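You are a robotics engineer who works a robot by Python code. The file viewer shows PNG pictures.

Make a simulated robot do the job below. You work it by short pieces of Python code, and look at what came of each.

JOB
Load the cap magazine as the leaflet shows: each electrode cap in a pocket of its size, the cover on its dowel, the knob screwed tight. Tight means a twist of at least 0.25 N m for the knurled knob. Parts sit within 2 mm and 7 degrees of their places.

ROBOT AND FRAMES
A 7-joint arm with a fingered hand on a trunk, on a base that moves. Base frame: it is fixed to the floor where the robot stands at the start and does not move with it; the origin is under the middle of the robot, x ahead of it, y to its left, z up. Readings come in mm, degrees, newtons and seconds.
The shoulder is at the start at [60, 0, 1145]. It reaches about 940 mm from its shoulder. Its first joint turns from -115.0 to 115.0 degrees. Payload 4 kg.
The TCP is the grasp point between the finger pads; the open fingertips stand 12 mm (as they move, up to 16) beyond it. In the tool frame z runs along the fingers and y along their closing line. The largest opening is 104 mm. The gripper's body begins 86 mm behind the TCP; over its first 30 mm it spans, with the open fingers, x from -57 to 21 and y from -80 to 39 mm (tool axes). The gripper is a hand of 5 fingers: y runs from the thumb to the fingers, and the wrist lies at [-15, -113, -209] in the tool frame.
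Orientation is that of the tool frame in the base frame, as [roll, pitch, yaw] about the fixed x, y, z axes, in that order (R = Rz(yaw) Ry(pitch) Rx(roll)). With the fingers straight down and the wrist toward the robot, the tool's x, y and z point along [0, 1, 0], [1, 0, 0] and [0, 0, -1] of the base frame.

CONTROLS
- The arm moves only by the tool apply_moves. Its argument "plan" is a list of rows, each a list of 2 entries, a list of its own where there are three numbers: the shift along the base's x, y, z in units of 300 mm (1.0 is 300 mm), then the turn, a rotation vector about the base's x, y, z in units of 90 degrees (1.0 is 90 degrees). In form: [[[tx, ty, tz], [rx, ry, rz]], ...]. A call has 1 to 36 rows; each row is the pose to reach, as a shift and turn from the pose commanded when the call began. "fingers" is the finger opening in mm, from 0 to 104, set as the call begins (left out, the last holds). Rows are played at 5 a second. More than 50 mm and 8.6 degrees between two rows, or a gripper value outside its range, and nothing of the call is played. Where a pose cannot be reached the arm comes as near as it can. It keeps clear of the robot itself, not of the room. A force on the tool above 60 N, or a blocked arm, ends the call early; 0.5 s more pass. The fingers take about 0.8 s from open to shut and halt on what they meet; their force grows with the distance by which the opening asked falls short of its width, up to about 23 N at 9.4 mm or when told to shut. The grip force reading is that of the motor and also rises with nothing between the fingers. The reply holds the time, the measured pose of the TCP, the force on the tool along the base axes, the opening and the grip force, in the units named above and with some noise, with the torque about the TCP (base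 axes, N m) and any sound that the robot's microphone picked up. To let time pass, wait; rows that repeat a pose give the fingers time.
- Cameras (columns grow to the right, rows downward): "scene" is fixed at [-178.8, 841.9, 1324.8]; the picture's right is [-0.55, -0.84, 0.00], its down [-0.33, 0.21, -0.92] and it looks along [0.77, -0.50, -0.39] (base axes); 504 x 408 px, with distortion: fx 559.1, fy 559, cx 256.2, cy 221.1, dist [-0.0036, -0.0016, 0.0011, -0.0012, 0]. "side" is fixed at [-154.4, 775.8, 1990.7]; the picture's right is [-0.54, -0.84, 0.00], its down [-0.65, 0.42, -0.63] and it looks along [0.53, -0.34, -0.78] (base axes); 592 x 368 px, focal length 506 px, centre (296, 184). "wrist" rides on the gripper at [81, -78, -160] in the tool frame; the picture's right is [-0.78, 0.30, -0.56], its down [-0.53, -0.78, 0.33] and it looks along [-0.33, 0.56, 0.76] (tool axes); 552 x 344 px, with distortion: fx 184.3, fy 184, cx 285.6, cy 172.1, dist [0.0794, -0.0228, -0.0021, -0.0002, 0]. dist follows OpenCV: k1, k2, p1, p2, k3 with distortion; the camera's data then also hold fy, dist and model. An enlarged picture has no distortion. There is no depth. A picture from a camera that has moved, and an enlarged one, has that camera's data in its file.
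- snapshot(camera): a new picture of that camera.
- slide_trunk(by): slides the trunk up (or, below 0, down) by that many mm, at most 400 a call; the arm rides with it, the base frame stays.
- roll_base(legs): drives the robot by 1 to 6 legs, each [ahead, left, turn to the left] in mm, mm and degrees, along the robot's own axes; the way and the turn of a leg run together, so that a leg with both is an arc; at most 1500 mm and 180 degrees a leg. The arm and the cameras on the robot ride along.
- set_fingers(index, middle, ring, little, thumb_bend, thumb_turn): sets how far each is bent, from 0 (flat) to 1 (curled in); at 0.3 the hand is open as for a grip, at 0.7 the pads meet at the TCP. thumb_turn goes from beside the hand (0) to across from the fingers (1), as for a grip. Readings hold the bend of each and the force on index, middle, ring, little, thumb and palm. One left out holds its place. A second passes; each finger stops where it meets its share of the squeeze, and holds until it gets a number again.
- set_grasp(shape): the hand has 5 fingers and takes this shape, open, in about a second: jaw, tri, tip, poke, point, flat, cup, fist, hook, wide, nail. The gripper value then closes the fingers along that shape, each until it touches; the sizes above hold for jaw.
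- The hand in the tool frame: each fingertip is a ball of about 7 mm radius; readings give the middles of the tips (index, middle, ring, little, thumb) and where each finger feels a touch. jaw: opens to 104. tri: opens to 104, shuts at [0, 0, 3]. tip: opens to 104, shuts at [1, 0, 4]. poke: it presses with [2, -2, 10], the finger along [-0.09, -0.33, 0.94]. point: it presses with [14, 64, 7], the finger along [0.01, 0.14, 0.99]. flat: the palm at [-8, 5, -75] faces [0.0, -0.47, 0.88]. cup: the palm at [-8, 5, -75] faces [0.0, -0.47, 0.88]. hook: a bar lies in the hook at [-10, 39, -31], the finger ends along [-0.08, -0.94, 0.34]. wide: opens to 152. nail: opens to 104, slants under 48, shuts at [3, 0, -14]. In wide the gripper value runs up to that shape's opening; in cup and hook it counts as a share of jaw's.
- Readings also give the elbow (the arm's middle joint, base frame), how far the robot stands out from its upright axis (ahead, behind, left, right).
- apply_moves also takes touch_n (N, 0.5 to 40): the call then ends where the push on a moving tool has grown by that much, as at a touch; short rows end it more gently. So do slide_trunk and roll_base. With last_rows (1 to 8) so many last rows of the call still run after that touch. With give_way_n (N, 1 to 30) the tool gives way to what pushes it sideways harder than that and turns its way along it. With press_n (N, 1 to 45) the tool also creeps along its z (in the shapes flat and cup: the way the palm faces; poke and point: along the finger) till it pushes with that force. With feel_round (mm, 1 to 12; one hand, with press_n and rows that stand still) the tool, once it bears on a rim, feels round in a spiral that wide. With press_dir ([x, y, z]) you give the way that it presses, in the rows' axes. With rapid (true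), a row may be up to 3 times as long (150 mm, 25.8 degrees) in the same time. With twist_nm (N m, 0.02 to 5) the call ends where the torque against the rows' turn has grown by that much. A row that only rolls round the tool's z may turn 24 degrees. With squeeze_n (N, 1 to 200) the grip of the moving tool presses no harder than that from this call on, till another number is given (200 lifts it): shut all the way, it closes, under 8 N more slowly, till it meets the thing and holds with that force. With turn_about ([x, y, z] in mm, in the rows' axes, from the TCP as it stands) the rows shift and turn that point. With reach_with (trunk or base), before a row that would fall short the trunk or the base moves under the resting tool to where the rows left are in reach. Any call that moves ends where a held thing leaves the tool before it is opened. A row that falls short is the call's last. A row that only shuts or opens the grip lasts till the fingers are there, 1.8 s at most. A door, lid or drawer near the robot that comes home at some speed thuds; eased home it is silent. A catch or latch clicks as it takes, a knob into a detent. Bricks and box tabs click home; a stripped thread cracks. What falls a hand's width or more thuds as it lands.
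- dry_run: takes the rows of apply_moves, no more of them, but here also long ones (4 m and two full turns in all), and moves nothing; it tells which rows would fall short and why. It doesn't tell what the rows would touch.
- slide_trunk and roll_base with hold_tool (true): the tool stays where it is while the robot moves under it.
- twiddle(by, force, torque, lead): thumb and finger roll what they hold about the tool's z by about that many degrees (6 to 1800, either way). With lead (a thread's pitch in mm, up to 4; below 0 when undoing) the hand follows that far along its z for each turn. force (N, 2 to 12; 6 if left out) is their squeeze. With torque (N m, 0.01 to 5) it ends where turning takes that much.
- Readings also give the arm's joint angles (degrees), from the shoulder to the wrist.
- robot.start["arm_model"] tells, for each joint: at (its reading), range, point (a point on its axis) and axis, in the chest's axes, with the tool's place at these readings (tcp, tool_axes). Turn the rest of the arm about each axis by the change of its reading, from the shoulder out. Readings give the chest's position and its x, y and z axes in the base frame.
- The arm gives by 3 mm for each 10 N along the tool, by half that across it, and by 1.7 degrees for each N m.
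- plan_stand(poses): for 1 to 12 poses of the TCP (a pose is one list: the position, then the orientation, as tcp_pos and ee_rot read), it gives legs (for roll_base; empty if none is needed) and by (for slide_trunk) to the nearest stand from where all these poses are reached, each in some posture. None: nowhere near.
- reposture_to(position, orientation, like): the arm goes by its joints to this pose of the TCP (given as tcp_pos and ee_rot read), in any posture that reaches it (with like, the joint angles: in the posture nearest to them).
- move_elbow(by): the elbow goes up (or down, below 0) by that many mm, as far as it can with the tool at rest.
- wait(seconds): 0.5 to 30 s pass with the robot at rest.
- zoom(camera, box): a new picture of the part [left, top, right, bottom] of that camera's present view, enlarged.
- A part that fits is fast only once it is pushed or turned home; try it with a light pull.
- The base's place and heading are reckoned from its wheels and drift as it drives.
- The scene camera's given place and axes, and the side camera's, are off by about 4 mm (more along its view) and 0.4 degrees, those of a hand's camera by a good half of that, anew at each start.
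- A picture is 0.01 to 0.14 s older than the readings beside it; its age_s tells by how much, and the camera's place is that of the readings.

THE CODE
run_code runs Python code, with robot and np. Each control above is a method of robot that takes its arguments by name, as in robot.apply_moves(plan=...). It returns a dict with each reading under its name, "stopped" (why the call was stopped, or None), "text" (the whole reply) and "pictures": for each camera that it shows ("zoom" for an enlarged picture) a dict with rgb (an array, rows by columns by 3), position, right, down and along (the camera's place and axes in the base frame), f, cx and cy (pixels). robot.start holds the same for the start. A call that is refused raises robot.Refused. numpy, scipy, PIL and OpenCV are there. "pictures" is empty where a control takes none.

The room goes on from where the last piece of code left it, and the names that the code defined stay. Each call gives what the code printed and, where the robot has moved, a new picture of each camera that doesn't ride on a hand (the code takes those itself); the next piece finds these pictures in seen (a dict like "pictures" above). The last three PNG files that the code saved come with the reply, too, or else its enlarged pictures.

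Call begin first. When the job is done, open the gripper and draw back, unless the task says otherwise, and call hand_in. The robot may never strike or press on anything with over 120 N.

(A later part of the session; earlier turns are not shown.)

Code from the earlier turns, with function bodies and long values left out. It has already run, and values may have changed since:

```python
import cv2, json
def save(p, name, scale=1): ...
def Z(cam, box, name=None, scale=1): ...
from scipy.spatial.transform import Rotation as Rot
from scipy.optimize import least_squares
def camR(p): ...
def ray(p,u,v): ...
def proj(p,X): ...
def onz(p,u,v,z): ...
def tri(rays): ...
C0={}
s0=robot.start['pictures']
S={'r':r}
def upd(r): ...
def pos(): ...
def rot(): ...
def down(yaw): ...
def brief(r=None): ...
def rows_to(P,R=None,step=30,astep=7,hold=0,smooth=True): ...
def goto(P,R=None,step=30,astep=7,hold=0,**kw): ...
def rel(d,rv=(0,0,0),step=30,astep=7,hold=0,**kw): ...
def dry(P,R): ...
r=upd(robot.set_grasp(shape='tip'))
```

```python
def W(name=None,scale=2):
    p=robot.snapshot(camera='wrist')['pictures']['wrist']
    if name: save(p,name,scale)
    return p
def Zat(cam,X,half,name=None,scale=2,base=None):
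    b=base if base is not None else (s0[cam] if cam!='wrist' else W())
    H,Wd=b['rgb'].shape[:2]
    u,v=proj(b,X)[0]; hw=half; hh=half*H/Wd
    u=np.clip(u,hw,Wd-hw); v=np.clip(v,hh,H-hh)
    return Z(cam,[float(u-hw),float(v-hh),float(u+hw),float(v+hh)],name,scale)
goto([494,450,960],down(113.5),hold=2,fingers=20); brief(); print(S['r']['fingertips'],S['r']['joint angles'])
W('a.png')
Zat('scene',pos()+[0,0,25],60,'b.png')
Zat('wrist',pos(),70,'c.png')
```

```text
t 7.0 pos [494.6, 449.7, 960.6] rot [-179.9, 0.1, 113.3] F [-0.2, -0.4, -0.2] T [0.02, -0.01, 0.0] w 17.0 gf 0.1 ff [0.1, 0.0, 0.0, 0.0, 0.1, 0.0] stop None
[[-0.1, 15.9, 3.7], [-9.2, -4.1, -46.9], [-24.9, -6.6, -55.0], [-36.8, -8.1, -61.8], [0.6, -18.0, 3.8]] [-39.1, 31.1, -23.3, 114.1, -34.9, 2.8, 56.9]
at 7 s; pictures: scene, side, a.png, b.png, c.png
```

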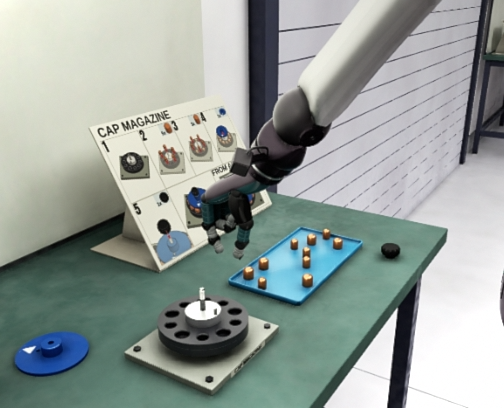

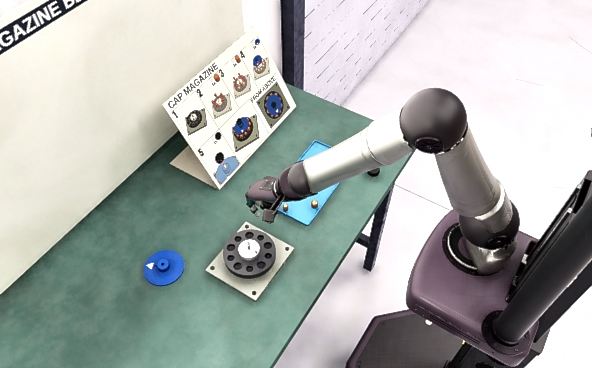

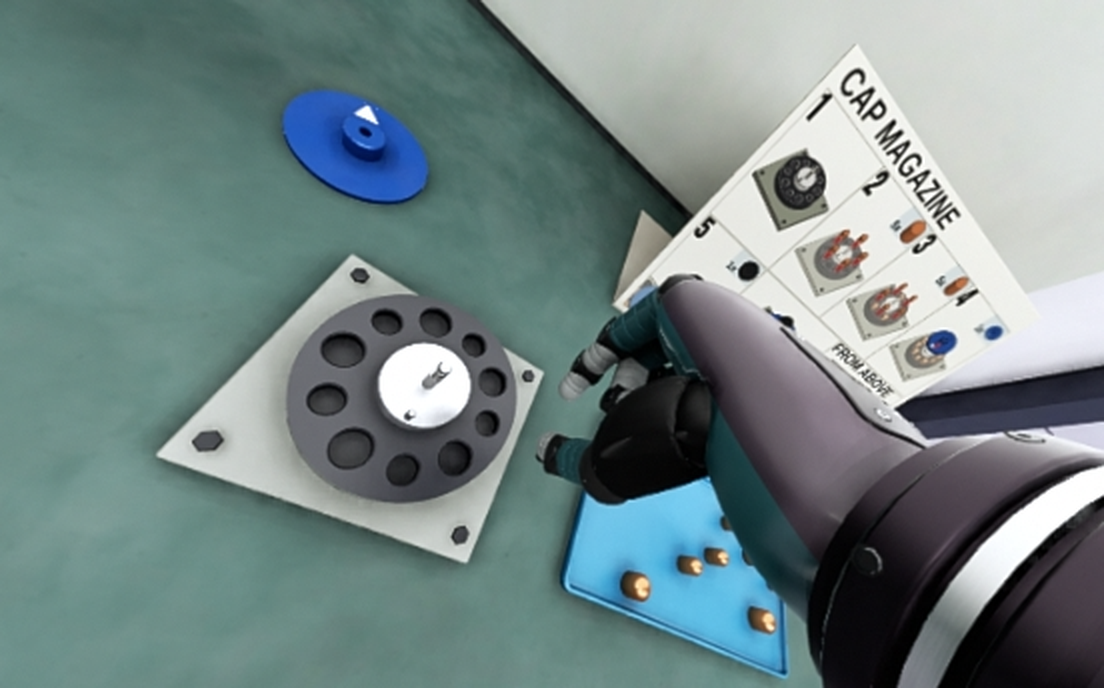

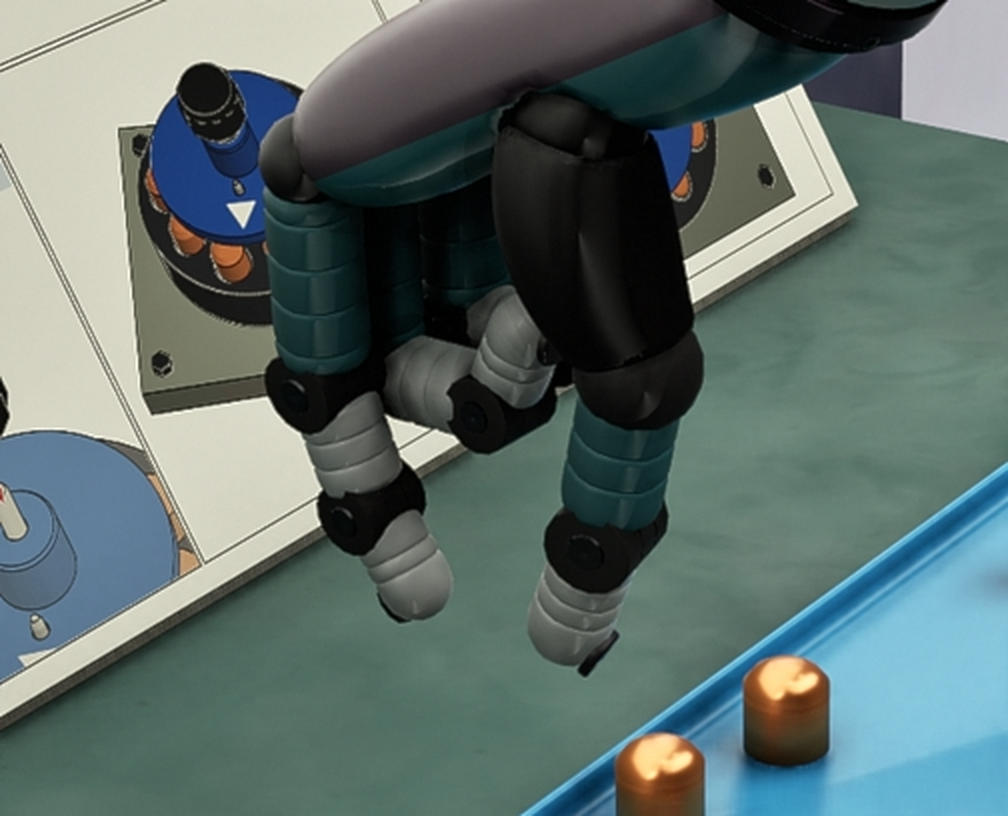

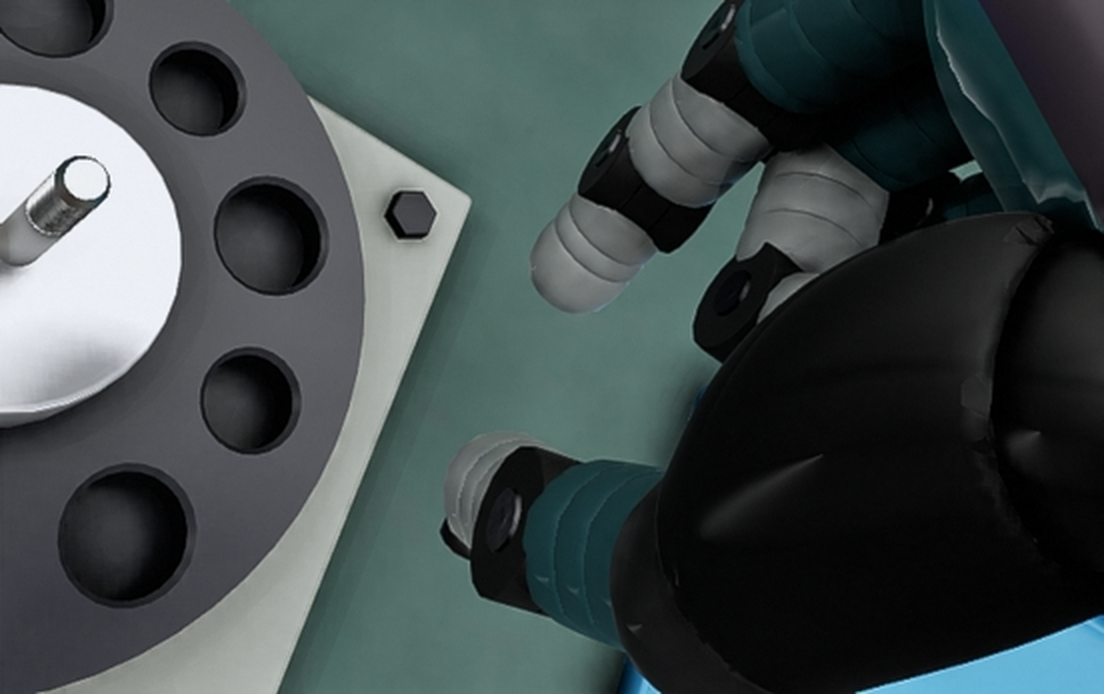

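```python
MC=np.array([494,501.5,843.])
def Zfit(cam,pts,margin=6,name=None,scale=2,base=None):
    b=base if base is not None else (s0[cam] if cam!='wrist' else W())
    H,Wd=b['rgb'].shape[:2]
    uv=proj(b,pts); lo=uv.min(0)-margin; hi=uv.max(0)+margin; c=(lo+hi)/2
    hw=max((hi-lo)[0]/2,(hi-lo)[1]/2*Wd/H); hw=min(hw,Wd/2); hh=hw*H/Wd
    u=np.clip(c[0],hw,Wd-hw); v=np.clip(c[1],hh,H-hh)
    return Z(cam,[float(u-hw),float(v-hh),float(u+hw),float(v+hh)],name,scale)
def circ(c,r,n=36,a0=0,a1=360):
    a=np.radians(np.linspace(a0,a1,n,endpoint=(a1-a0)!=360)); return np.c_[c[0]+r*np.cos(a),c[1]+r*np.sin(a),np.full(n,c[2])]
views=[]
def look(P,yaw,R=None):
    goto(P,R if R is not None else down(yaw),hold=3)
    upd(robot.wait(seconds=0.5))
    b=W(); p=Zfit('wrist',np.r_[circ(MC,72),[[494,502,900]]],base=b)
    views.append(dict(p=p,b=b,pos=pos(),rot=S['r']['ee_rot'],j=S['r']['joint angles']))
    print(pos(),S['r']['ee_rot'],S['r']['joint angles'],S['r']['trunk travel left (down, up)'],p['f'])
def offs(yaw,a,b,z): # magazine at tool (x=a,y=b)
    R=down(yaw).as_matrix(); v=R@np.array([a,b,0]); return [MC[0]-v[0],MC[1]-v[1],z]
for yaw,a,b,z in [(113,75,-20,930),(113,60,0,1000),(80,75,-20,930),(50,75,-20,930),(50,75,0,980),(113,90,0,900),(145,75,-20,930),(180,75,-20,930),(180,75,0,980),(113,75,-20,930)]:
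    look(offs(yaw,a,b,z),yaw)
def sheet(ps,name,cols=3,scale=1):
    ims=[np.asarray(p['rgb'] if isinstance(p,dict) else p).astype(np.uint8) for p in ps]
    h=max(i.shape[0] for i in ims); w=max(i.shape[1] for i in ims); rows=-(-len(ims)//cols)
    o=np.zeros((rows*h,cols*w,3),np.uint8)
    for k,i in enumerate(ims): o[k//cols*h:k//cols*h+i.shape[0],k%cols*w:k%cols*w+i.shape[1]]=i
    save({'rgb':o},name,scale)
sheet([v['p'] for v in views[:9]],'a.png')
save(views[5]['p'],'b.png',2)
```

```text
[542.9 438.3 931.4] [179.9, 0.0, 113.4] [-29.2, 37.8, -18.5, 108.6, -35.9, -1.0, 54.0] [-725.0, 265.0] 468.8
[ 516.   447.  1000.1] [180.0, 0.0, 112.9] [-27.6, 25.9, -12.1, 110.4, -34.7, 10.5, 51.2] [-725.0, 265.0] 604.5
[501.7 425.1 929.7] [180.0, 0.1, 79.9] [-54.6, 42.2, -37.4, 110.2, -28.3, 17.3, 88.4] [-725.0, 265.0] 467.1
[460.4 430.5 930.2] [179.8, -0.1, 50.0] [-62.1, 46.5, -39.2, 103.1, -14.4, 42.2, 106.4] [-725.0, 265.0] 464.3
[446.3 445.3 978.9] [179.8, -0.1, 50.0] [-65.9, 40.4, -41.1, 102.1, -15.4, 49.5, 105.5] [-725.0, 265.0] 567.1
[528.4 415.8 900.9] [-179.5, 0.1, 113.1] [-36.7, 42.7, -29.0, 112.6, -44.5, -9.8, 67.2] [-725.0, 265.0] 453.2
[568.  479.  929.3] [179.9, -0.3, 144.9] [-14.6, 42.7, -8.5, 96.7, -104.5, -19.3, 90.1] [-725.0, 265.0] 461.6
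[570.8 519.1 929. ] [-180.0, 0.1, -179.9] [-12.9, 51.3, -8.9, 79.1, -120.5, -45.0, 79.5] [-725.0, 265.0] 469.4
[568.7 501.  979.3] [-180.0, 0.1, -180.0] [-13.2, 45.0, -11.6, 81.4, -122.8, -49.3, 82.3] [-725.0, 265.0] 571.2
[539.6 440.9 931.8] [-180.0, 0.1, 113.1] [-31.3, 37.9, -20.8, 108.6, -73.6, -1.3, 92.9] [-725.0, 265.0] 471.4
at 29 s; pictures: scene, side, a.png, b.png
```

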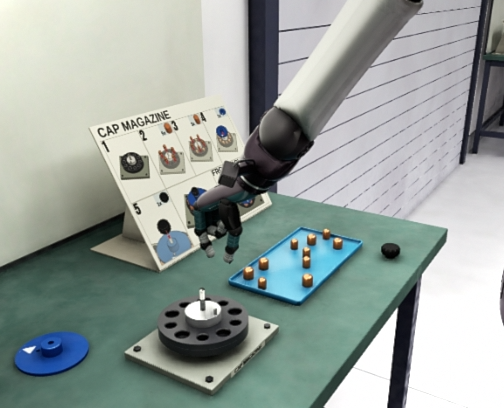

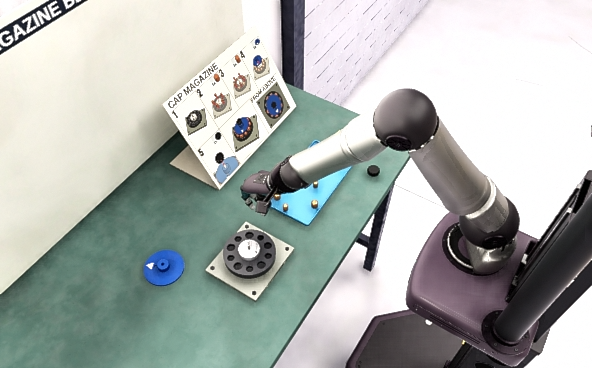

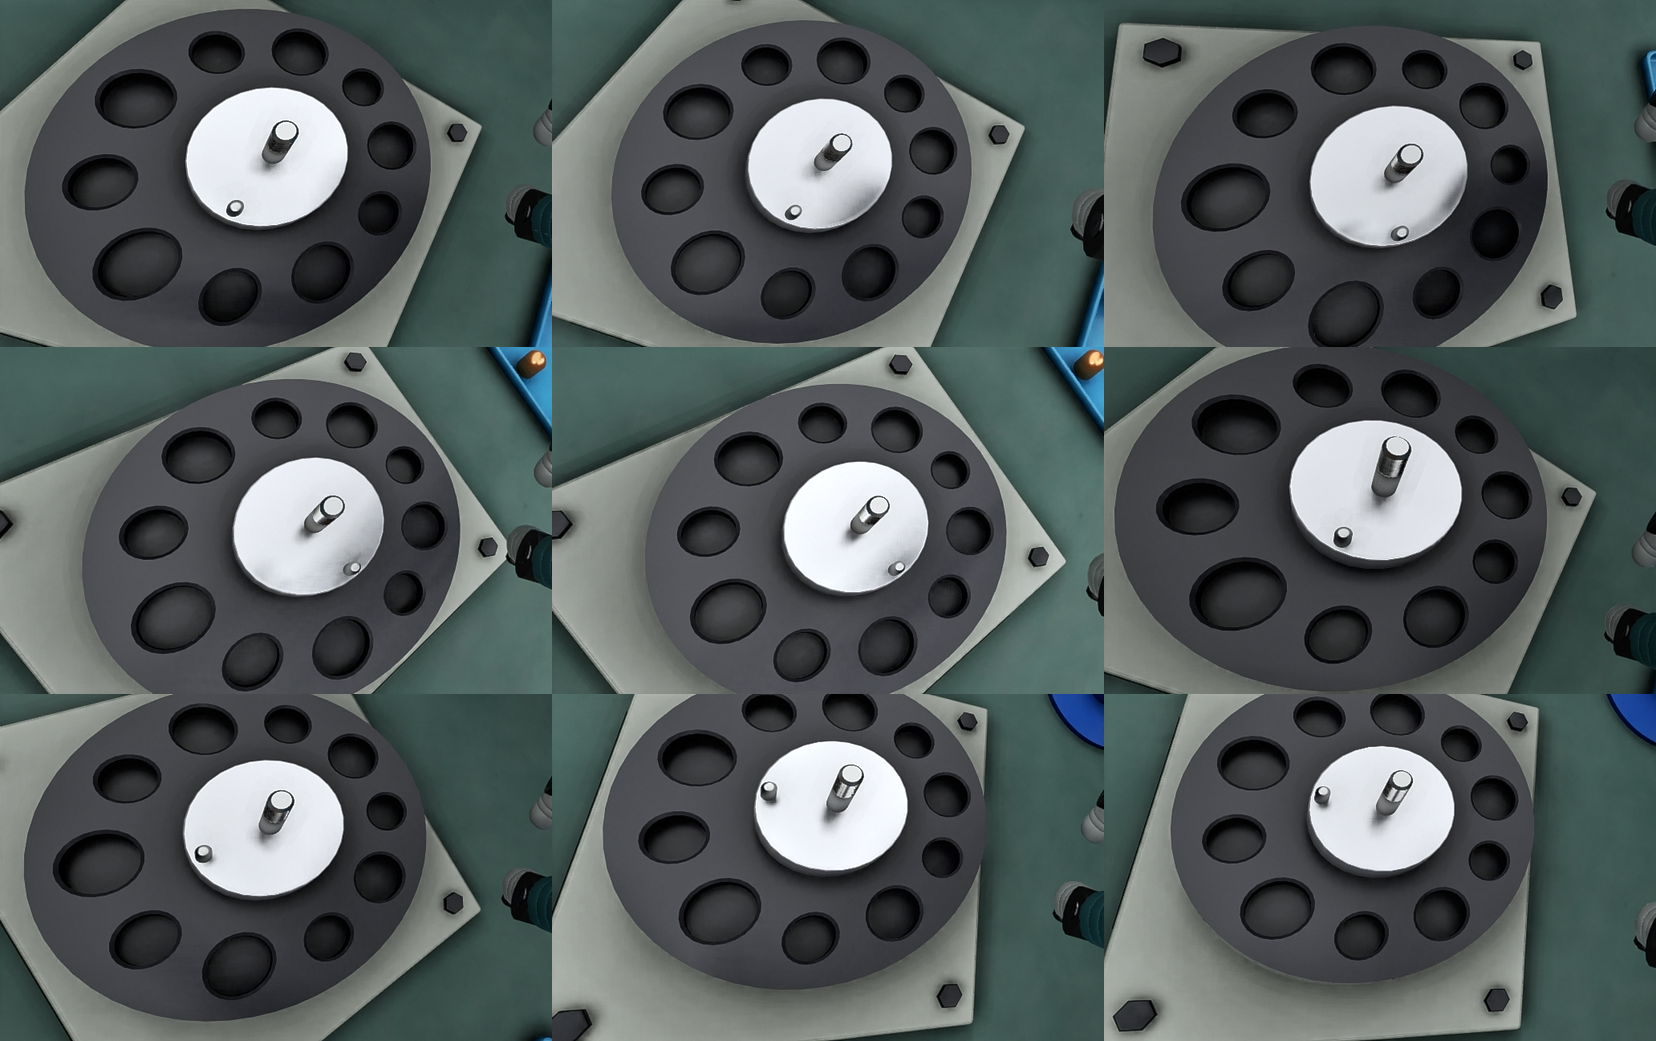

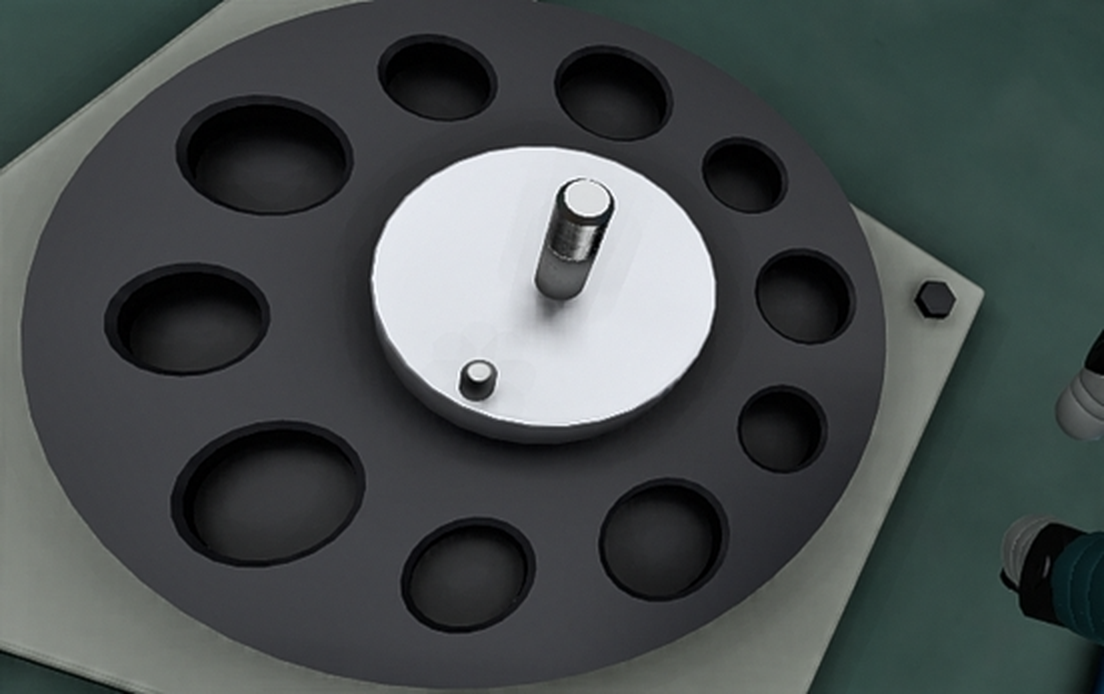

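```python
from scipy.ndimage import map_coordinates, gaussian_filter
def adj(p,x):
    "camera p corrected by x=(dt in cam frame mm, rotvec deg in cam frame)"
    q=dict(p); Rc=camR(p).T
    U,_,Vt=np.linalg.svd(Rc); Rc=U@Vt
    q['position']=np.array(p['position'])+Rc@np.array(x[:3]); R2=Rc@Rot.from_rotvec(x[3:6],degrees=True).as_matrix()
    q['right'],q['down'],q['along']=R2.T; return q
def gray(p,s=0.7): return gaussian_filter(np.asarray(p['rgb'],float).mean(2),s)
def edge_circle(p,c,r,sr,pol,n=48,g=None,a0=0,a1=360,minc=1.0,outer=False):
    g=gray(p) if g is None else g
    rs=np.linspace(r-sr,r+sr,61); out=[]
    for a in np.radians(np.linspace(a0,a1,n,endpoint=False)):
        P=np.c_[c[0]+rs*np.cos(a),c[1]+rs*np.sin(a),np.full(len(rs),c[2])]; uv=proj(p,P)
        if uv.min()<2 or uv[:,0].max()>g.shape[1]-3 or uv[:,1].max()>g.shape[0]-3: continue
        v=map_coordinates(g,[uv[:,1],uv[:,0]],order=3,prefilter=False); ds=np.linalg.norm(uv[-1]-uv[0])/60
        d=np.gradient(v)/ds; d=np.abs(d) if pol==0 else d*pol
        k=int(np.argmax(d))
        if outer:
            pk=[i for i in range(1,60) if d[i]>=d[i-1] and d[i]>=d[i+1] and d[i]>0.4*d.max()]
            if pk: k=pk[-1]
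        if k in(0,60) or d[k]<minc: continue
        den=d[k-1]-2*d[k]+d[k+1]; t=k+(0.5*(d[k-1]-d[k+1])/den if den else 0)
        out.append([np.interp(t,np.arange(61),uv[:,0]),np.interp(t,np.arange(61),uv[:,1])])
    return np.array(out).reshape(-1,2)
def onzs(p,uv,z):
    uv=np.atleast_2d(uv)
    d=np.c_[(uv[:,0]-p['cx'])/p['f'],(uv[:,1]-p['cy'])/p.get('fy',p['f']),np.ones(len(uv))]@camR(p)
    return p['position']+d*((z-p['position'][2])/d[:,2])[:,None]
def fitc(P,r=None):
    c0=P[:,:2].mean(0); r0=np.linalg.norm(P[:,:2]-c0,axis=1).mean()
    if r is None: s=least_squares(lambda x:np.linalg.norm(P[:,:2]-x[:2],axis=1)-x[2],[*c0,r0],loss='soft_l1',f_scale=0.15)
    else: s=least_squares(lambda x:np.linalg.norm(P[:,:2]-x[:2],axis=1)-r,c0,loss='soft_l1',f_scale=0.15)
    return s.x,np.median(np.abs(s.fun))
def ortho(p,c,half,z,res=0.25):
    a=np.arange(-half,half,res); X,Y=np.meshgrid(c[0]+a,c[1]-a)
    uv=proj(p,np.c_[X.ravel(),Y.ravel(),np.full(X.size,z)]).astype(np.float32)
    return cv2.remap(np.asarray(p['rgb']).astype(np.uint8),uv[:,0].reshape(X.shape),uv[:,1].reshape(X.shape),cv2.INTER_CUBIC)
for v in views:
    p=v['p']; g=gray(p); m=(g>150).astype(np.uint8); n,l,st,ce=cv2.connectedComponentsWithStats(m)
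    uv=proj(p,[494,501.5,858])[0]; k=1+np.argmax(st[1:,4]/(1+np.linalg.norm(ce[1:]-uv,axis=1)/30))
    cn=max(cv2.findContours((l==k).astype(np.uint8),cv2.RETR_EXTERNAL,cv2.CHAIN_APPROX_NONE)[0],key=len)[:,0].astype(float)
    v['hub0']=fitc(onzs(p,cn,858))[0]; print(v['hub0'])
sheet([ortho(views[i]['p'],MC,85,843,0.3) for i in (0,3,7,5)],'a.png',2)
```

```text
[481.58 508.34  29.7 ]
[482.45 506.18  28.97]
[482.13 504.62  29.67]
[481.64 501.58  29.66]
[481.86 501.09  29.26]
[484.83 511.28  30.26]
[479.04 510.95  29.79]
[475.88 512.02  29.73]
[477.07 512.92  29.22]
[482.32 507.41  29.68]
at 29 s; pictures: a.png
```

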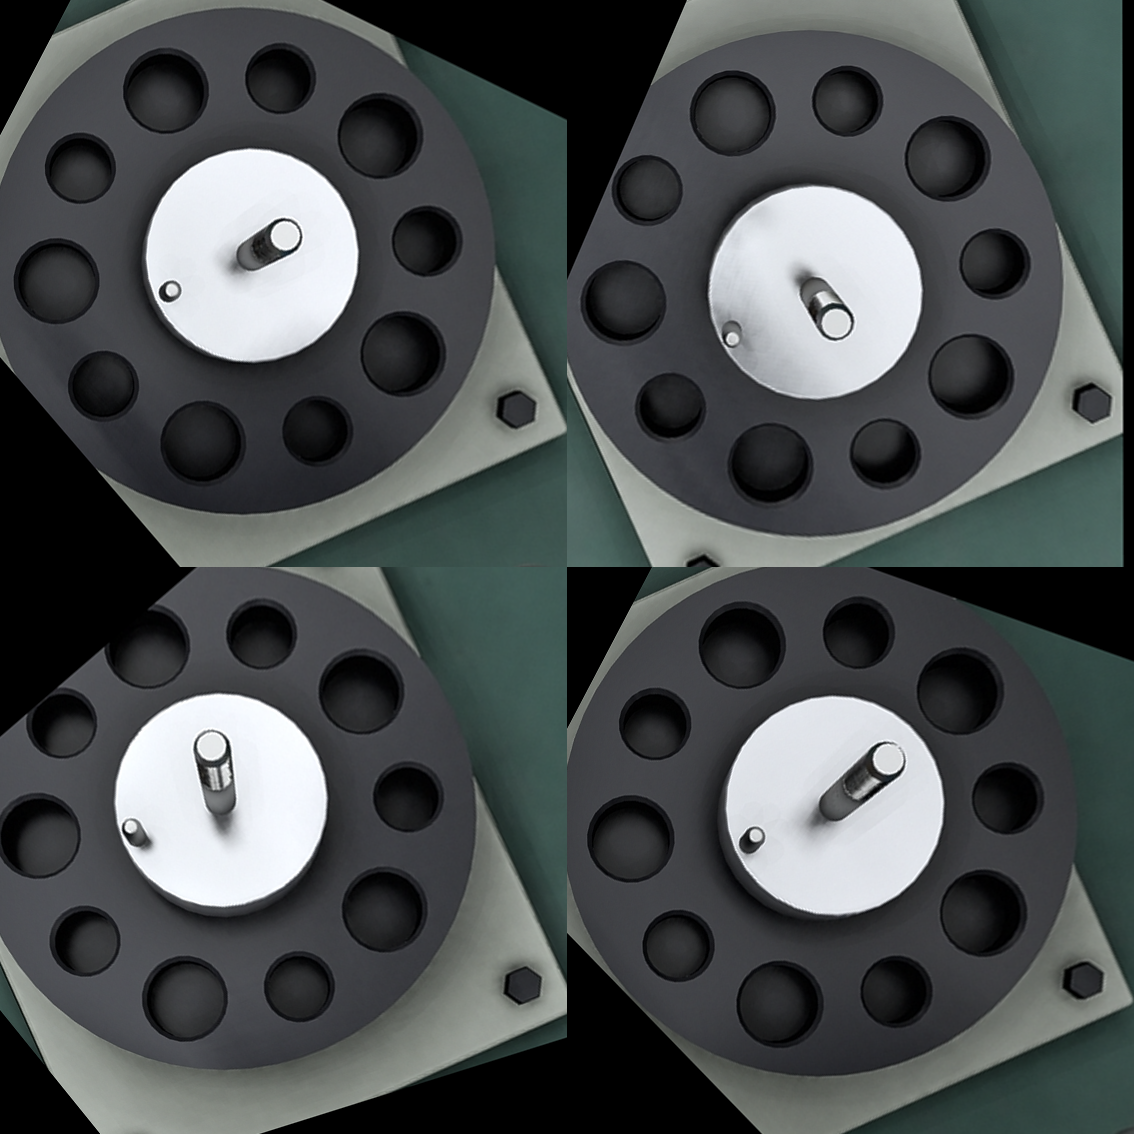

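```python
for v in views:
    p=v['p']; g=gray(p); o=p['position']
    hc=np.r_[v['hub0'][:2],858]; s=v['hub0'][2]/29.7
    # disc centre: go down along the vertical by ~16
    c=hc[:2].copy(); zz=841.5
    E={}
    e=edge_circle(p,[*c,zz],76*s*1.0,5,0,n=90,g=g,minc=2); x,err=fitc(onzs(p,e,zz))
    e=edge_circle(p,[*x[:2],zz],x[2],1.5,0,n=90,g=g,minc=2); x,err=fitc(onzs(p,e,zz)); E['disc']=e; c=x[:2]; s2=x[2]/76
    out=[]
    for k in range(10):
        a=np.radians(186+36*k); pc_=c+56*s2*np.array([np.cos(a),np.sin(a)]); rr=(12.6 if k%2==0 else 10.5)*s2
        for sr in (2.2,1.2,0.7):
            e=edge_circle(p,[*pc_,zz],rr,sr,1,g=g,outer=True)
            if len(e)<20: break
            xx,er=fitc(onzs(p,e,zz)); pc_=xx[:2]; rr=xx[2]
        else:
            E[k]=e; out.append((round(rr/s2,2),round(er,2)))
    E['hub']=edge_circle(p,hc,v['hub0'][2],1.2,-1,n=72,g=g,minc=10)
    v['E']=E; print(x,round(err,2),[(float(a),float(b)) for a,b in out])
def model(m):
    cx,cy,cz,ph,Rp,rL,rS,Rd,Rh,hh=m[:10]; d={}
    for k in range(10):
        a=np.radians(ph+36*k); d[k]=(np.array([cx+Rp*np.cos(a),cy+Rp*np.sin(a),cz]),rL if k%2==0 else rS)
    d['disc']=(np.array([cx,cy,cz]),Rd); d['hub']=(np.array([cx,cy,cz+hh]),Rh); return d
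def resE(p,E,M):
    return np.concatenate([np.linalg.norm(onzs(p,e,M[k][0][2])[:,:2]-M[k][0][:2],axis=1)-M[k][1] for k,e in E.items() if len(e)])
def f(x):
    M=model(x); return np.concatenate([resE(adj(v['p'],x[10:16]),v['E'],M) for v in views]+[x[10:13]/2.5*0.5,x[13:16]/0.25*0.5])
sol=least_squares(f,[480,506,860,186,52,11.5,9.5,70,27,15,0,0,0,0,0,0],loss='soft_l1',f_scale=0.3)
print(sol.x, np.median(np.abs(sol.fun)))
M=model(sol.x)
for v in views:
    q=adj(v['p'],sol.x[10:16])
    def g2(t):
        q2=dict(q); q2['position']=q['position']+t; return resE(q2,v['E'],M)
    s_=least_squares(g2,[0,0,0],loss='soft_l1',f_scale=0.2); print(v['rot'],s_.x,np.median(np.abs(s_.fun)).round(3))
```

```text
[481.72 508.54  76.44] 0.06 [(12.88, 0.03), (10.65, 0.02), (12.87, 0.03), (10.64, 0.02), (12.86, 0.03), (10.64, 0.02), (12.89, 0.04), (10.66, 0.03), (12.89, 0.03), (10.66, 0.02)]
[482.69 506.27  74.56] 0.05 [(12.87, 0.03), (10.65, 0.02), (12.87, 0.03), (10.64, 0.02), (12.86, 0.04), (10.63, 0.03), (12.87, 0.03), (10.65, 0.02), (12.88, 0.03), (10.65, 0.02)]
[482.29 504.5   76.61] 0.05 [(12.88, 0.03), (10.66, 0.02), (12.89, 0.04), (10.62, 0.04), (12.88, 0.03), (10.65, 0.03), (12.88, 0.03), (10.65, 0.02), (12.88, 0.03), (10.66, 0.02)]
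[481.78 501.34  76.49] 0.05 [(12.87, 0.03), (10.64, 0.02), (12.87, 0.03), (10.65, 0.04), (12.89, 0.04), (10.66, 0.03), (12.89, 0.03), (10.66, 0.03), (12.88, 0.03), (10.64, 0.02)]
[482.14 500.88  75.21] 0.06 [(12.86, 0.03), (10.65, 0.02), (12.87, 0.03), (10.65, 0.04), (12.89, 0.02), (10.66, 0.03), (12.88, 0.03), (10.64, 0.02), (12.86, 0.03), (10.64, 0.02)]
[484.94 511.51  77.82] 0.05 [(12.88, 0.03), (10.64, 0.02), (12.86, 0.03), (10.63, 0.02), (12.88, 0.04), (10.66, 0.03), (12.9, 0.04), (10.67, 0.03), (12.9, 0.03), (10.66, 0.02)]
[479.08 511.16  76.7 ] 0.06 [(12.88, 0.03), (10.65, 0.02), (12.88, 0.03), (10.65, 0.02), (12.87, 0.03), (10.64, 0.03), (12.89, 0.03), (10.66, 0.03), (12.89, 0.03), (10.66, 0.03)]
[475.8  512.23  76.42] 0.05 [(12.89, 0.03), (10.66, 0.03), (12.88, 0.03), (10.65, 0.03), (12.87, 0.02), (10.64, 0.02), (12.88, 0.04), (10.64, 0.04), (12.86, 0.04), (10.65, 0.03)]
[476.93 513.3   75.19] 0.05 [(12.89, 0.03), (10.65, 0.02), (12.87, 0.03), (10.65, 0.02), (12.87, 0.03), (10.64, 0.02), (12.88, 0.05), (10.66, 0.05), (12.88, 0.04), (10.67, 0.03)]
[482.45 507.58  76.38] 0.05 [(12.88, 0.03), (10.65, 0.02), (12.88, 0.03), (10.65, 0.03), (12.86, 0.02), (10.64, 0.03), (12.88, 0.03), (10.66, 0.03), (12.89, 0.03), (10.66, 0.02)]
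[477.76 504.45 937.19 187.93  49.79  11.46   9.48  67.63  26.58  13.83  38.64 -21.37 -49.77   1.04  -0.43  -1.47] 0.15004997149450183
[179.9, 0.0, 113.4] [0.27 0.07 0.47] 0.034
[180.0, 0.0, 112.9] [ 0.27  0.03 -0.58] 0.051
[180.0, 0.1, 79.9] [ 0.06  0.05 -0.09] 0.033
[179.8, -0.1, 50.0] [-0.3   0.18  0.22] 0.038
[179.8, -0.1, 50.0] [ 0.19 -0.43 -1.03] 0.037
[-179.5, 0.1, 113.1] [-0.14 -0.25  0.41] 0.037
[179.9, -0.3, 144.9] [ 0.07 -0.07 -0.13] 0.04
[-180.0, 0.1, -179.9] [ 0.12 -0.02  0.71] 0.033
[-180.0, 0.1, -180.0] [-0.23 -0.19 -0.91] 0.045
[-180.0, 0.1, 113.1] [-0.47  0.55  0.49] 0.049
at 29 s; pictures: none, as the robot has not moved
```

```python
MC=np.array([480,506,868.])
def look2(yaw,tilt,a,b,dist):
    R=down(yaw)*Rot.from_rotvec(tilt,degrees=True)
    P=MC-R.apply([a,b,dist]); print('target',P)
    assert P[2]>945
    t=dry(P,R)
    if not t.startswith('every'): print(t); return
    look(P,yaw,R)
goto(pos()+[0,0,50])
for yaw,tilt,a,b,d in [(113,(20,0,0),45,0,110),(113,(-20,0,0),45,0,110),(113,(0,20,0),45,0,125),(113,(0,-20,0),60,0,100),(80,(-15,-15,0),60,0,100),(113,(0,0,0),50,0,170),(113,(0,0,0),20,30,90)]:
    look2(yaw,tilt,a,b,d)
sheet([v['p'] for v in views[10:]],'a.png')
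```

```text
target [532.21 479.28 971.37]
[532.3 477.5 970.4] [-159.8, 0.1, 112.7] [3.8, 42.5, 29.5, 87.8, -37.4, 42.5, 42.3] [-725.0, 265.0] 547.9
target [462.95 449.88 971.37]
[463.  450.8 971.1] [159.9, -0.1, 113.1] [-22.0, 28.4, 7.2, 129.2, -138.3, 40.5, 159.4] [-725.0, 265.0] 597.5
target [513.23 427.72 970.07]
[512.5 427.8 970.6] [179.8, -19.8, 113.4] [24.0, 33.5, 34.7, 117.0, -152.8, 5.2, 158.4] [-725.0, 265.0] 587.1
target [488.67 485.58 982.49]
[488.  485.9 982.4] [-179.9, 19.8, 112.7] [-81.3, 62.5, -73.4, 102.4, -131.4, -30.2, 172.8] [-725.0, 265.0] 515.3
target [447.18 478.91 976.58]
would fall short: row 2, 3 (row 2: joint 7 at its end (1 is at the shoulder); short by 14.0 mm and 11.0 degrees; another posture of the arm reaches the last pose; with reach_with the robot looks for a place from which the rows are in reach)
fingertips at the last pose, as now bent (base frame): [[464.0, 475.0, 977.0], [433.0, 484.0, 1022.0], [425.0, 472.0, 1033.0], [420.0, 463.0, 1042.0], [432.0, 480.0, 969.0]]
target [ 499.54  459.97 1038.  ]
[ 500.9  458.8 1038.8] [179.9, 0.0, 113.1] [-73.7, 42.4, -72.0, 109.5, -113.4, -29.3, 148.2] [-725.0, 265.0] 624.8
target [460.2  475.87 958.  ]
[460.  477.7 956.2] [179.9, 0.0, 113.1] [-71.7, 45.1, -57.2, 115.0, -95.5, -16.0, 136.2] [-725.0, 265.0] 582.3
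at 44 s; pictures: scene, side, a.png
```

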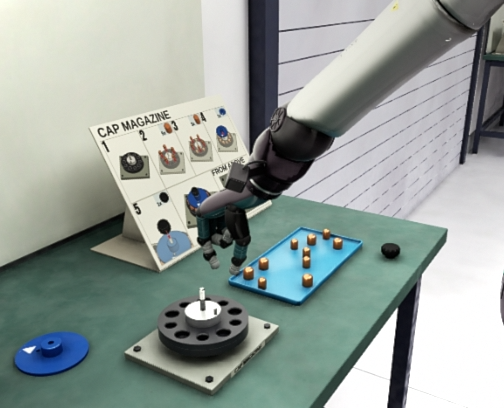

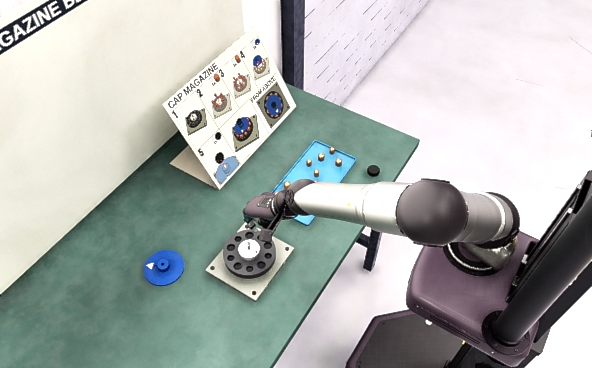

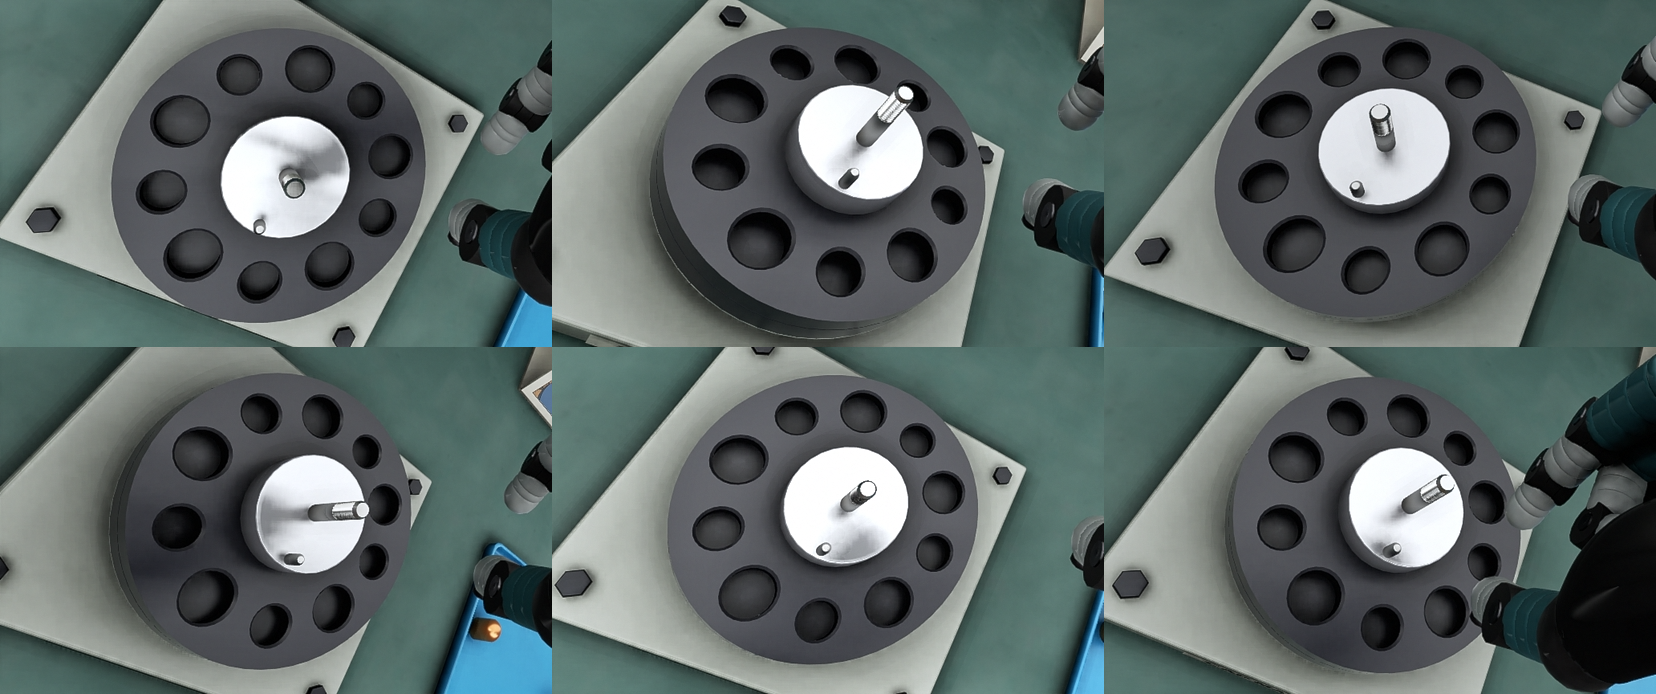

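```python
def shift(p,t):
    q=dict(p); q['position']=np.array(p['position'])+np.array(t); return q
def getE(q,M,sr,g,keys=None):
    E={}
    for k,(c,r) in M.items():
        if keys is not None and k not in keys: continue
        if k=='disc': E[k]=edge_circle(q,c,r,sr,0,n=90,g=g,minc=2)
        elif k=='hub': E[k]=edge_circle(q,c,r,sr,-1,n=60,g=g,minc=10)
        else: E[k]=edge_circle(q,c,r,sr,1,n=32,g=g,outer=True)
    return E
def pnp(p,M,x0=np.zeros(6),srs=(2.5,1.2,0.6,0.5),keys=None,prior=None):
    g=gray(p); x=np.array(x0,float)
    for sr in srs:
        E=getE(adj(p,x),M,sr,g,keys)
        def fn(x_):
            r=resE(adj(p,x_),E,M)
            return r
        s=least_squares(fn,x,loss='cauchy',f_scale=max(0.08,sr/5)); x=s.x
    return x,E,s.fun
def hubinit(p,hc):
    g=gray(p); m=(g>140).astype(np.uint8); m=cv2.morphologyEx(m,cv2.MORPH_CLOSE,np.ones((9,9),np.uint8)); n,l,st,ce=cv2.connectedComponentsWithStats(m)
    uv=proj(p,hc)[0]; k=1+np.argmax(st[1:,4]/(1+np.linalg.norm(ce[1:]-uv,axis=1)/30))
    cn=max(cv2.findContours((l==k).astype(np.uint8),cv2.RETR_EXTERNAL,cv2.CHAIN_APPROX_NONE)[0],key=len)[:,0].astype(float)
    P=onzs(p,cn,hc[2]); c0=P[:,:2].mean(0)
    x=least_squares(lambda x:np.linalg.norm(P[:,:2]-x[:2],axis=1)-x[2],[*c0,27],loss='cauchy',f_scale=0.3).x
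    return x
m0=np.array([480,506,868,187.9,50,11.51,9.52,67.92,26.7,13.9]); M=model(m0)
for v in views:
    p=v['p']; hx=hubinit(p,M['hub'][0]); o=p['position']; hcen=np.r_[hx[:2],M['hub'][0][2]]
    newpos=M['hub'][0]+(o-hcen)*26.7/hx[2]; x0=np.r_[camR(p)@(newpos-o),0,0,0]
    x,E,fun=pnp(p,M,x0); v['x']=x; v['E']=E; v['q']=adj(p,x)
    print(v['rot'],x,'dpos',v['q']['position']-o,np.median(abs(fun)).round(3),(abs(fun)>0.3).mean().round(2))
```

```text
[179.9, 0.0, 113.4] [ 1.32 -1.82  3.19  0.87 -0.41 -1.53] dpos [ 3.73  0.39 -1.09] 0.03 0.0
[180.0, 0.0, 112.9] [ 0.17 -1.69  3.47  0.86 -0.28 -1.46] dpos [ 3.19  0.93 -1.99] 0.029 0.0
[180.0, 0.1, 79.9] [-0.35 -1.34  2.66  0.96 -0.41 -1.45] dpos [ 2.4  -0.32 -1.78] 0.032 0.0
[179.8, -0.1, 50.0] [-1.15 -0.91  1.33  0.85 -0.44 -1.57] dpos [ 1.45  0.   -1.35] 0.029 0.0
[179.8, -0.1, 50.0] [-1.25 -1.25  2.57  0.83 -0.46 -1.55] dpos [ 2.06 -0.71 -2.23] 0.029 0.0
[-179.5, 0.1, 113.1] [ 1.32 -1.86  3.24  0.86 -0.43 -1.56] dpos [ 3.77  0.39 -1.14] 0.03 0.0
[179.9, -0.3, 144.9] [ 2.45 -0.17  4.09  0.92 -0.49 -1.53] dpos [ 4.4   0.74 -1.7 ] 0.03 0.0
[-180.0, 0.1, -179.9] [ 3.17  0.78  3.12  0.93 -0.42 -1.51] dpos [ 3.92  2.07 -0.86] 0.032 0.0
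[-180.0, 0.1, -180.0] [ 2.16  0.6   3.95  0.84 -0.45 -1.61] dpos [ 3.32  2.37 -2.  ] 0.029 0.0
[-180.0, 0.1, 113.1] [ 0.49 -1.84  2.63  0.96 -0.41 -1.59] dpos [ 2.9   0.94 -1.12] 0.031 0.0
[-159.8, 0.1, 112.7] [-0.88 -0.27  2.49  0.79  0.05 -1.73] dpos [ 0.43  0.17 -2.61] 0.033 0.0
[159.9, -0.1, 113.1] [ 2.1   1.96  5.05  1.   -0.89 -1.12] dpos [ 4.41 -2.85 -2.48] 0.035 0.01
[179.8, -19.8, 113.4] [ 2.77 -1.83  3.07  0.34 -0.85 -1.61] dpos [ 4.42 -0.29 -0.91] 0.028 0.0
[-179.9, 19.8, 112.7] [-0.27  2.86  3.93  1.28 -0.06 -1.27] dpos [ 1.38 -3.61 -2.96] 0.037 0.01
[179.9, 0.0, 113.1] [-0.95  0.35  4.3   0.78 -0.31 -1.58] dpos [ 2.05 -0.09 -3.91] 0.03 0.0
[179.9, 0.0, 113.1] [ 1.15  0.35  3.02  0.86 -0.46 -1.52] dpos [ 2.43 -1.24 -1.77] 0.033 0.01
at 44 s; pictures: none, as the robot has not moved
```

```python
def fit_he(vs,tilt=True):
    def f(x):
        Rw=Rot.from_rotvec(x[9:12],degrees=True).as_matrix(); out=[]
        for v in vs:
            a=adj(v['p'],x[:6]); q=v['q']
            # magazine centre in cam frame by pnp (scaled) -> world by the corrected camera
            cc=camR(q)@(m0[:3]-q['position'])*x[12]
            out+=list(a['position']+camR(a).T@cc-x[6:9])
            out+=list(Rot.from_matrix(camR(a).T@camR(q)@Rw.T).as_rotvec(degrees=True)*4)
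        return np.r_[out,x[:3]/2.5*0.4,x[3:6]/0.25*0.4]
    s=least_squares(f,np.r_[np.zeros(6),m0[:3],0,0,0,1]); return s
s=fit_he(views); print(s.x, s.x[12].round(4)); R_=s.fun[:-6].reshape(-1,6); R_[:,3:]/=4; print(R_)
HE=s.x[:6]
```

```text
[ -0.51  -0.37   0.21  -0.11   0.11  -0.19 477.86 505.19 867.05   0.01   0.04  -1.76   1.01] 1.01
[[-0.66  0.17 -0.52  0.02  0.01  0.01]
 [-0.74 -0.92 -0.45  0.05  0.12  0.11]
 [-0.38  0.31  0.11 -0.01  0.09  0.03]
 [ 0.55  0.09 -0.24  0.03 -0.09 -0.01]
 [-0.23  0.08  0.18 -0.   -0.09  0.  ]
 [ 0.22  0.03 -0.13  0.03 -0.02 -0.01]
 [-0.92  0.26  0.1  -0.06 -0.03 -0.04]
 [-0.51 -0.33 -0.8  -0.09 -0.02 -0.01]
 [ 0.44  0.   -0.    0.03  0.03 -0.05]
 [ 0.   -0.55 -0.54  0.01  0.05 -0.08]
 [-0.21  0.37  0.48 -0.13  0.08 -0.02]
 [ 0.4  -0.37  0.9   0.   -0.02  0.  ]
 [ 1.26  0.99 -1.09 -0.07 -0.11 -0.01]
 [-0.33  0.91  0.93  0.03  0.01 -0.01]
 [ 0.59  0.13  1.15  0.17  0.03  0.06]
 [ 0.51 -1.16 -0.08 -0.   -0.04  0.02]]
at 44 s; pictures: none, as the robot has not moved
```

```python
sc=s.x[12]
mm=np.r_[s.x[6:9],187.9+s.x[11],m0[4:]*sc]; M=model(mm); MC=mm[:3].copy(); print(mm)
for v in views:
    a=adj(v['p'],HE)
    x,E,fun=pnp(a,M); v['q']=adj(a,x); v['E']=E
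def fh(x): 
    return np.concatenate([resE(v['q'],{'hub':v['E']['hub']},{'hub':(np.array([MC[0],MC[1],MC[2]+x[0]]),x[1])}) for v in views])
print('hub',least_squares(fh,[14,27],loss='cauchy',f_scale=0.1).x)
goto([520,400,1020],down(113))
r=upd(robot.reposture_to(position=[560,330,1020],orientation=[180,0,113],like=[-15,30,-5,110,-10,10,20])); brief(); print(r['joint angles'])
Q=lambda p: adj(p,HE)
sheet([ortho(views[i]['q'],MC,75,MC[2],0.25) for i in (10,14)],'a.png',2)
W('b.png')
```

```text
[477.86 505.19 867.05 186.14  50.5   11.63   9.62  68.6   26.97  14.04]
hub [14.06 26.98]
t 48.2 pos [559.9, 330.1, 1019.9] rot [-179.8, 0.3, 113.1] F [0.1, -0.9, 0.1] T [-0.01, -0.01, 0.02] w 17.0 gf 0.0 ff [0.0, 0.0, 0.0, 0.0, 0.0, 0.1] stop None
[6.6, 20.1, 6.6, 114.1, -11.5, 9.2, 9.8]
at 48 s; pictures: scene, side, a.png, b.png
```

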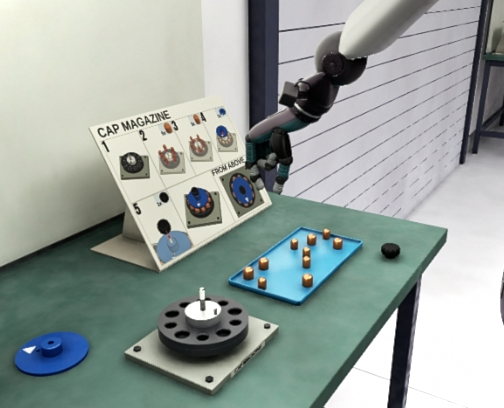

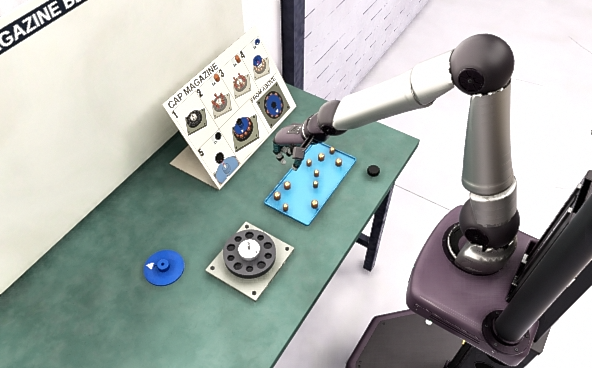

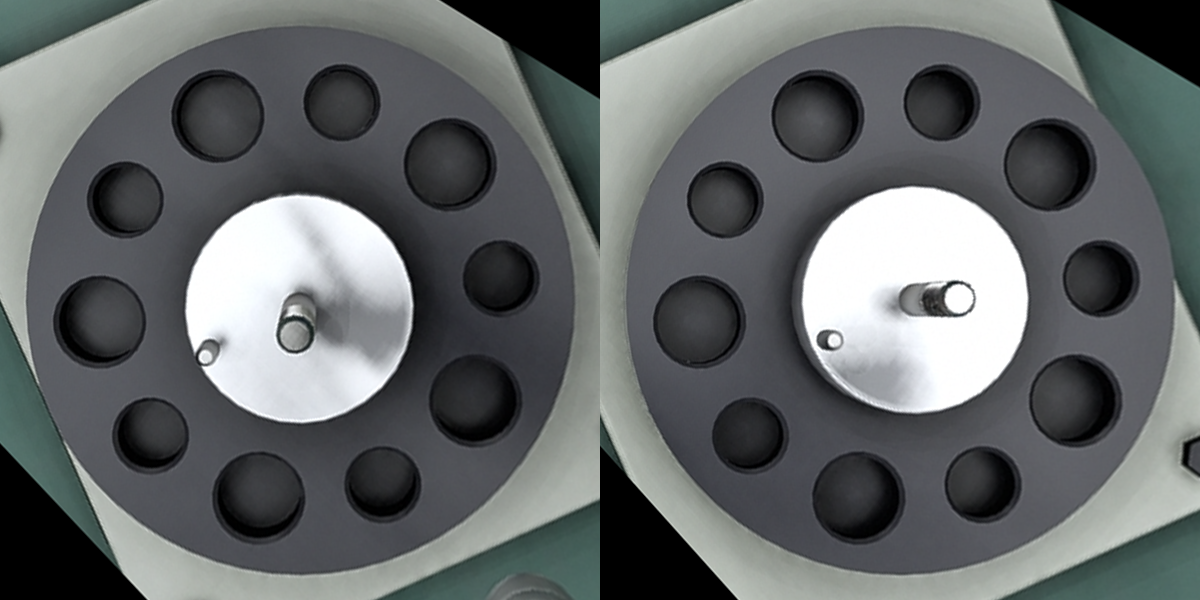

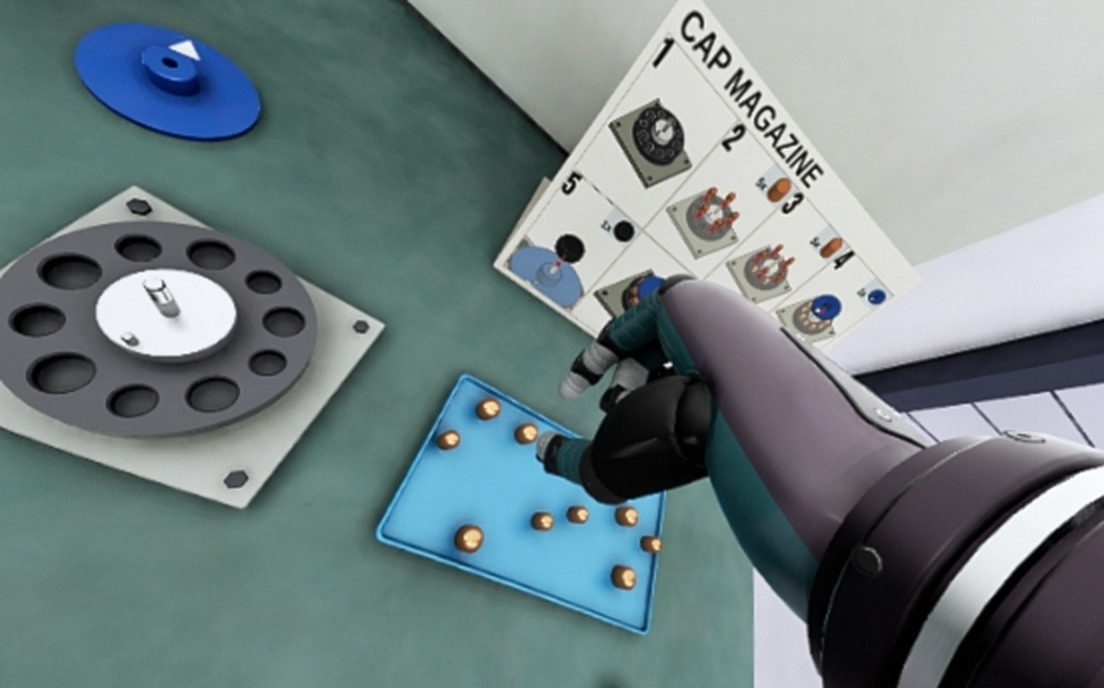

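```python
caps={k:C0[k]+np.array([-20,0,22]) for k in C0 if k[0] in 'LS' and len(k)==2}
tv=[]
for P in ([630,240,950],[660,140,950],[680,50,950],[600,170,950]):
    goto(P,down(113),hold=3); upd(robot.wait(seconds=0.5)); b=W()
    tv.append(dict(b=Q(b),raw=b))
    print(pos(),S['r']['joint angles'])
    tv[-1]['z']=[Q(Z('wrist',bx)) for bx in ([40,60,260,197],[40,180,260,317],[160,180,380,317])]
sheet([t['b'] for t in tv],'a.png',2,1.5)
sheet([Zat('scene',C0['L3']-[0,0,10],21),Zat('scene',C0['S2']-[0,0,10],21),Zat('scene',C0['knobtop']-[0,0,10],21),Zat('scene',[490,500,875],30)],'b.png',2,1.3)
```

```text
[630.7 239.6 949.7] [33.4, 36.1, 21.4, 107.4, -14.5, 2.7, -5.1]
[659.5 140.  950.8] [55.9, 42.9, 35.3, 101.1, -19.2, 10.2, -16.8]
[679.3  50.1 949.3] [70.5, 51.1, 44.3, 92.9, -20.8, 18.6, -29.1]
[598.7 169.4 950.2] [53.6, 35.6, 33.3, 113.7, -15.7, 2.5, -15.0]
at 57 s; pictures: scene, side, a.png, b.png
```

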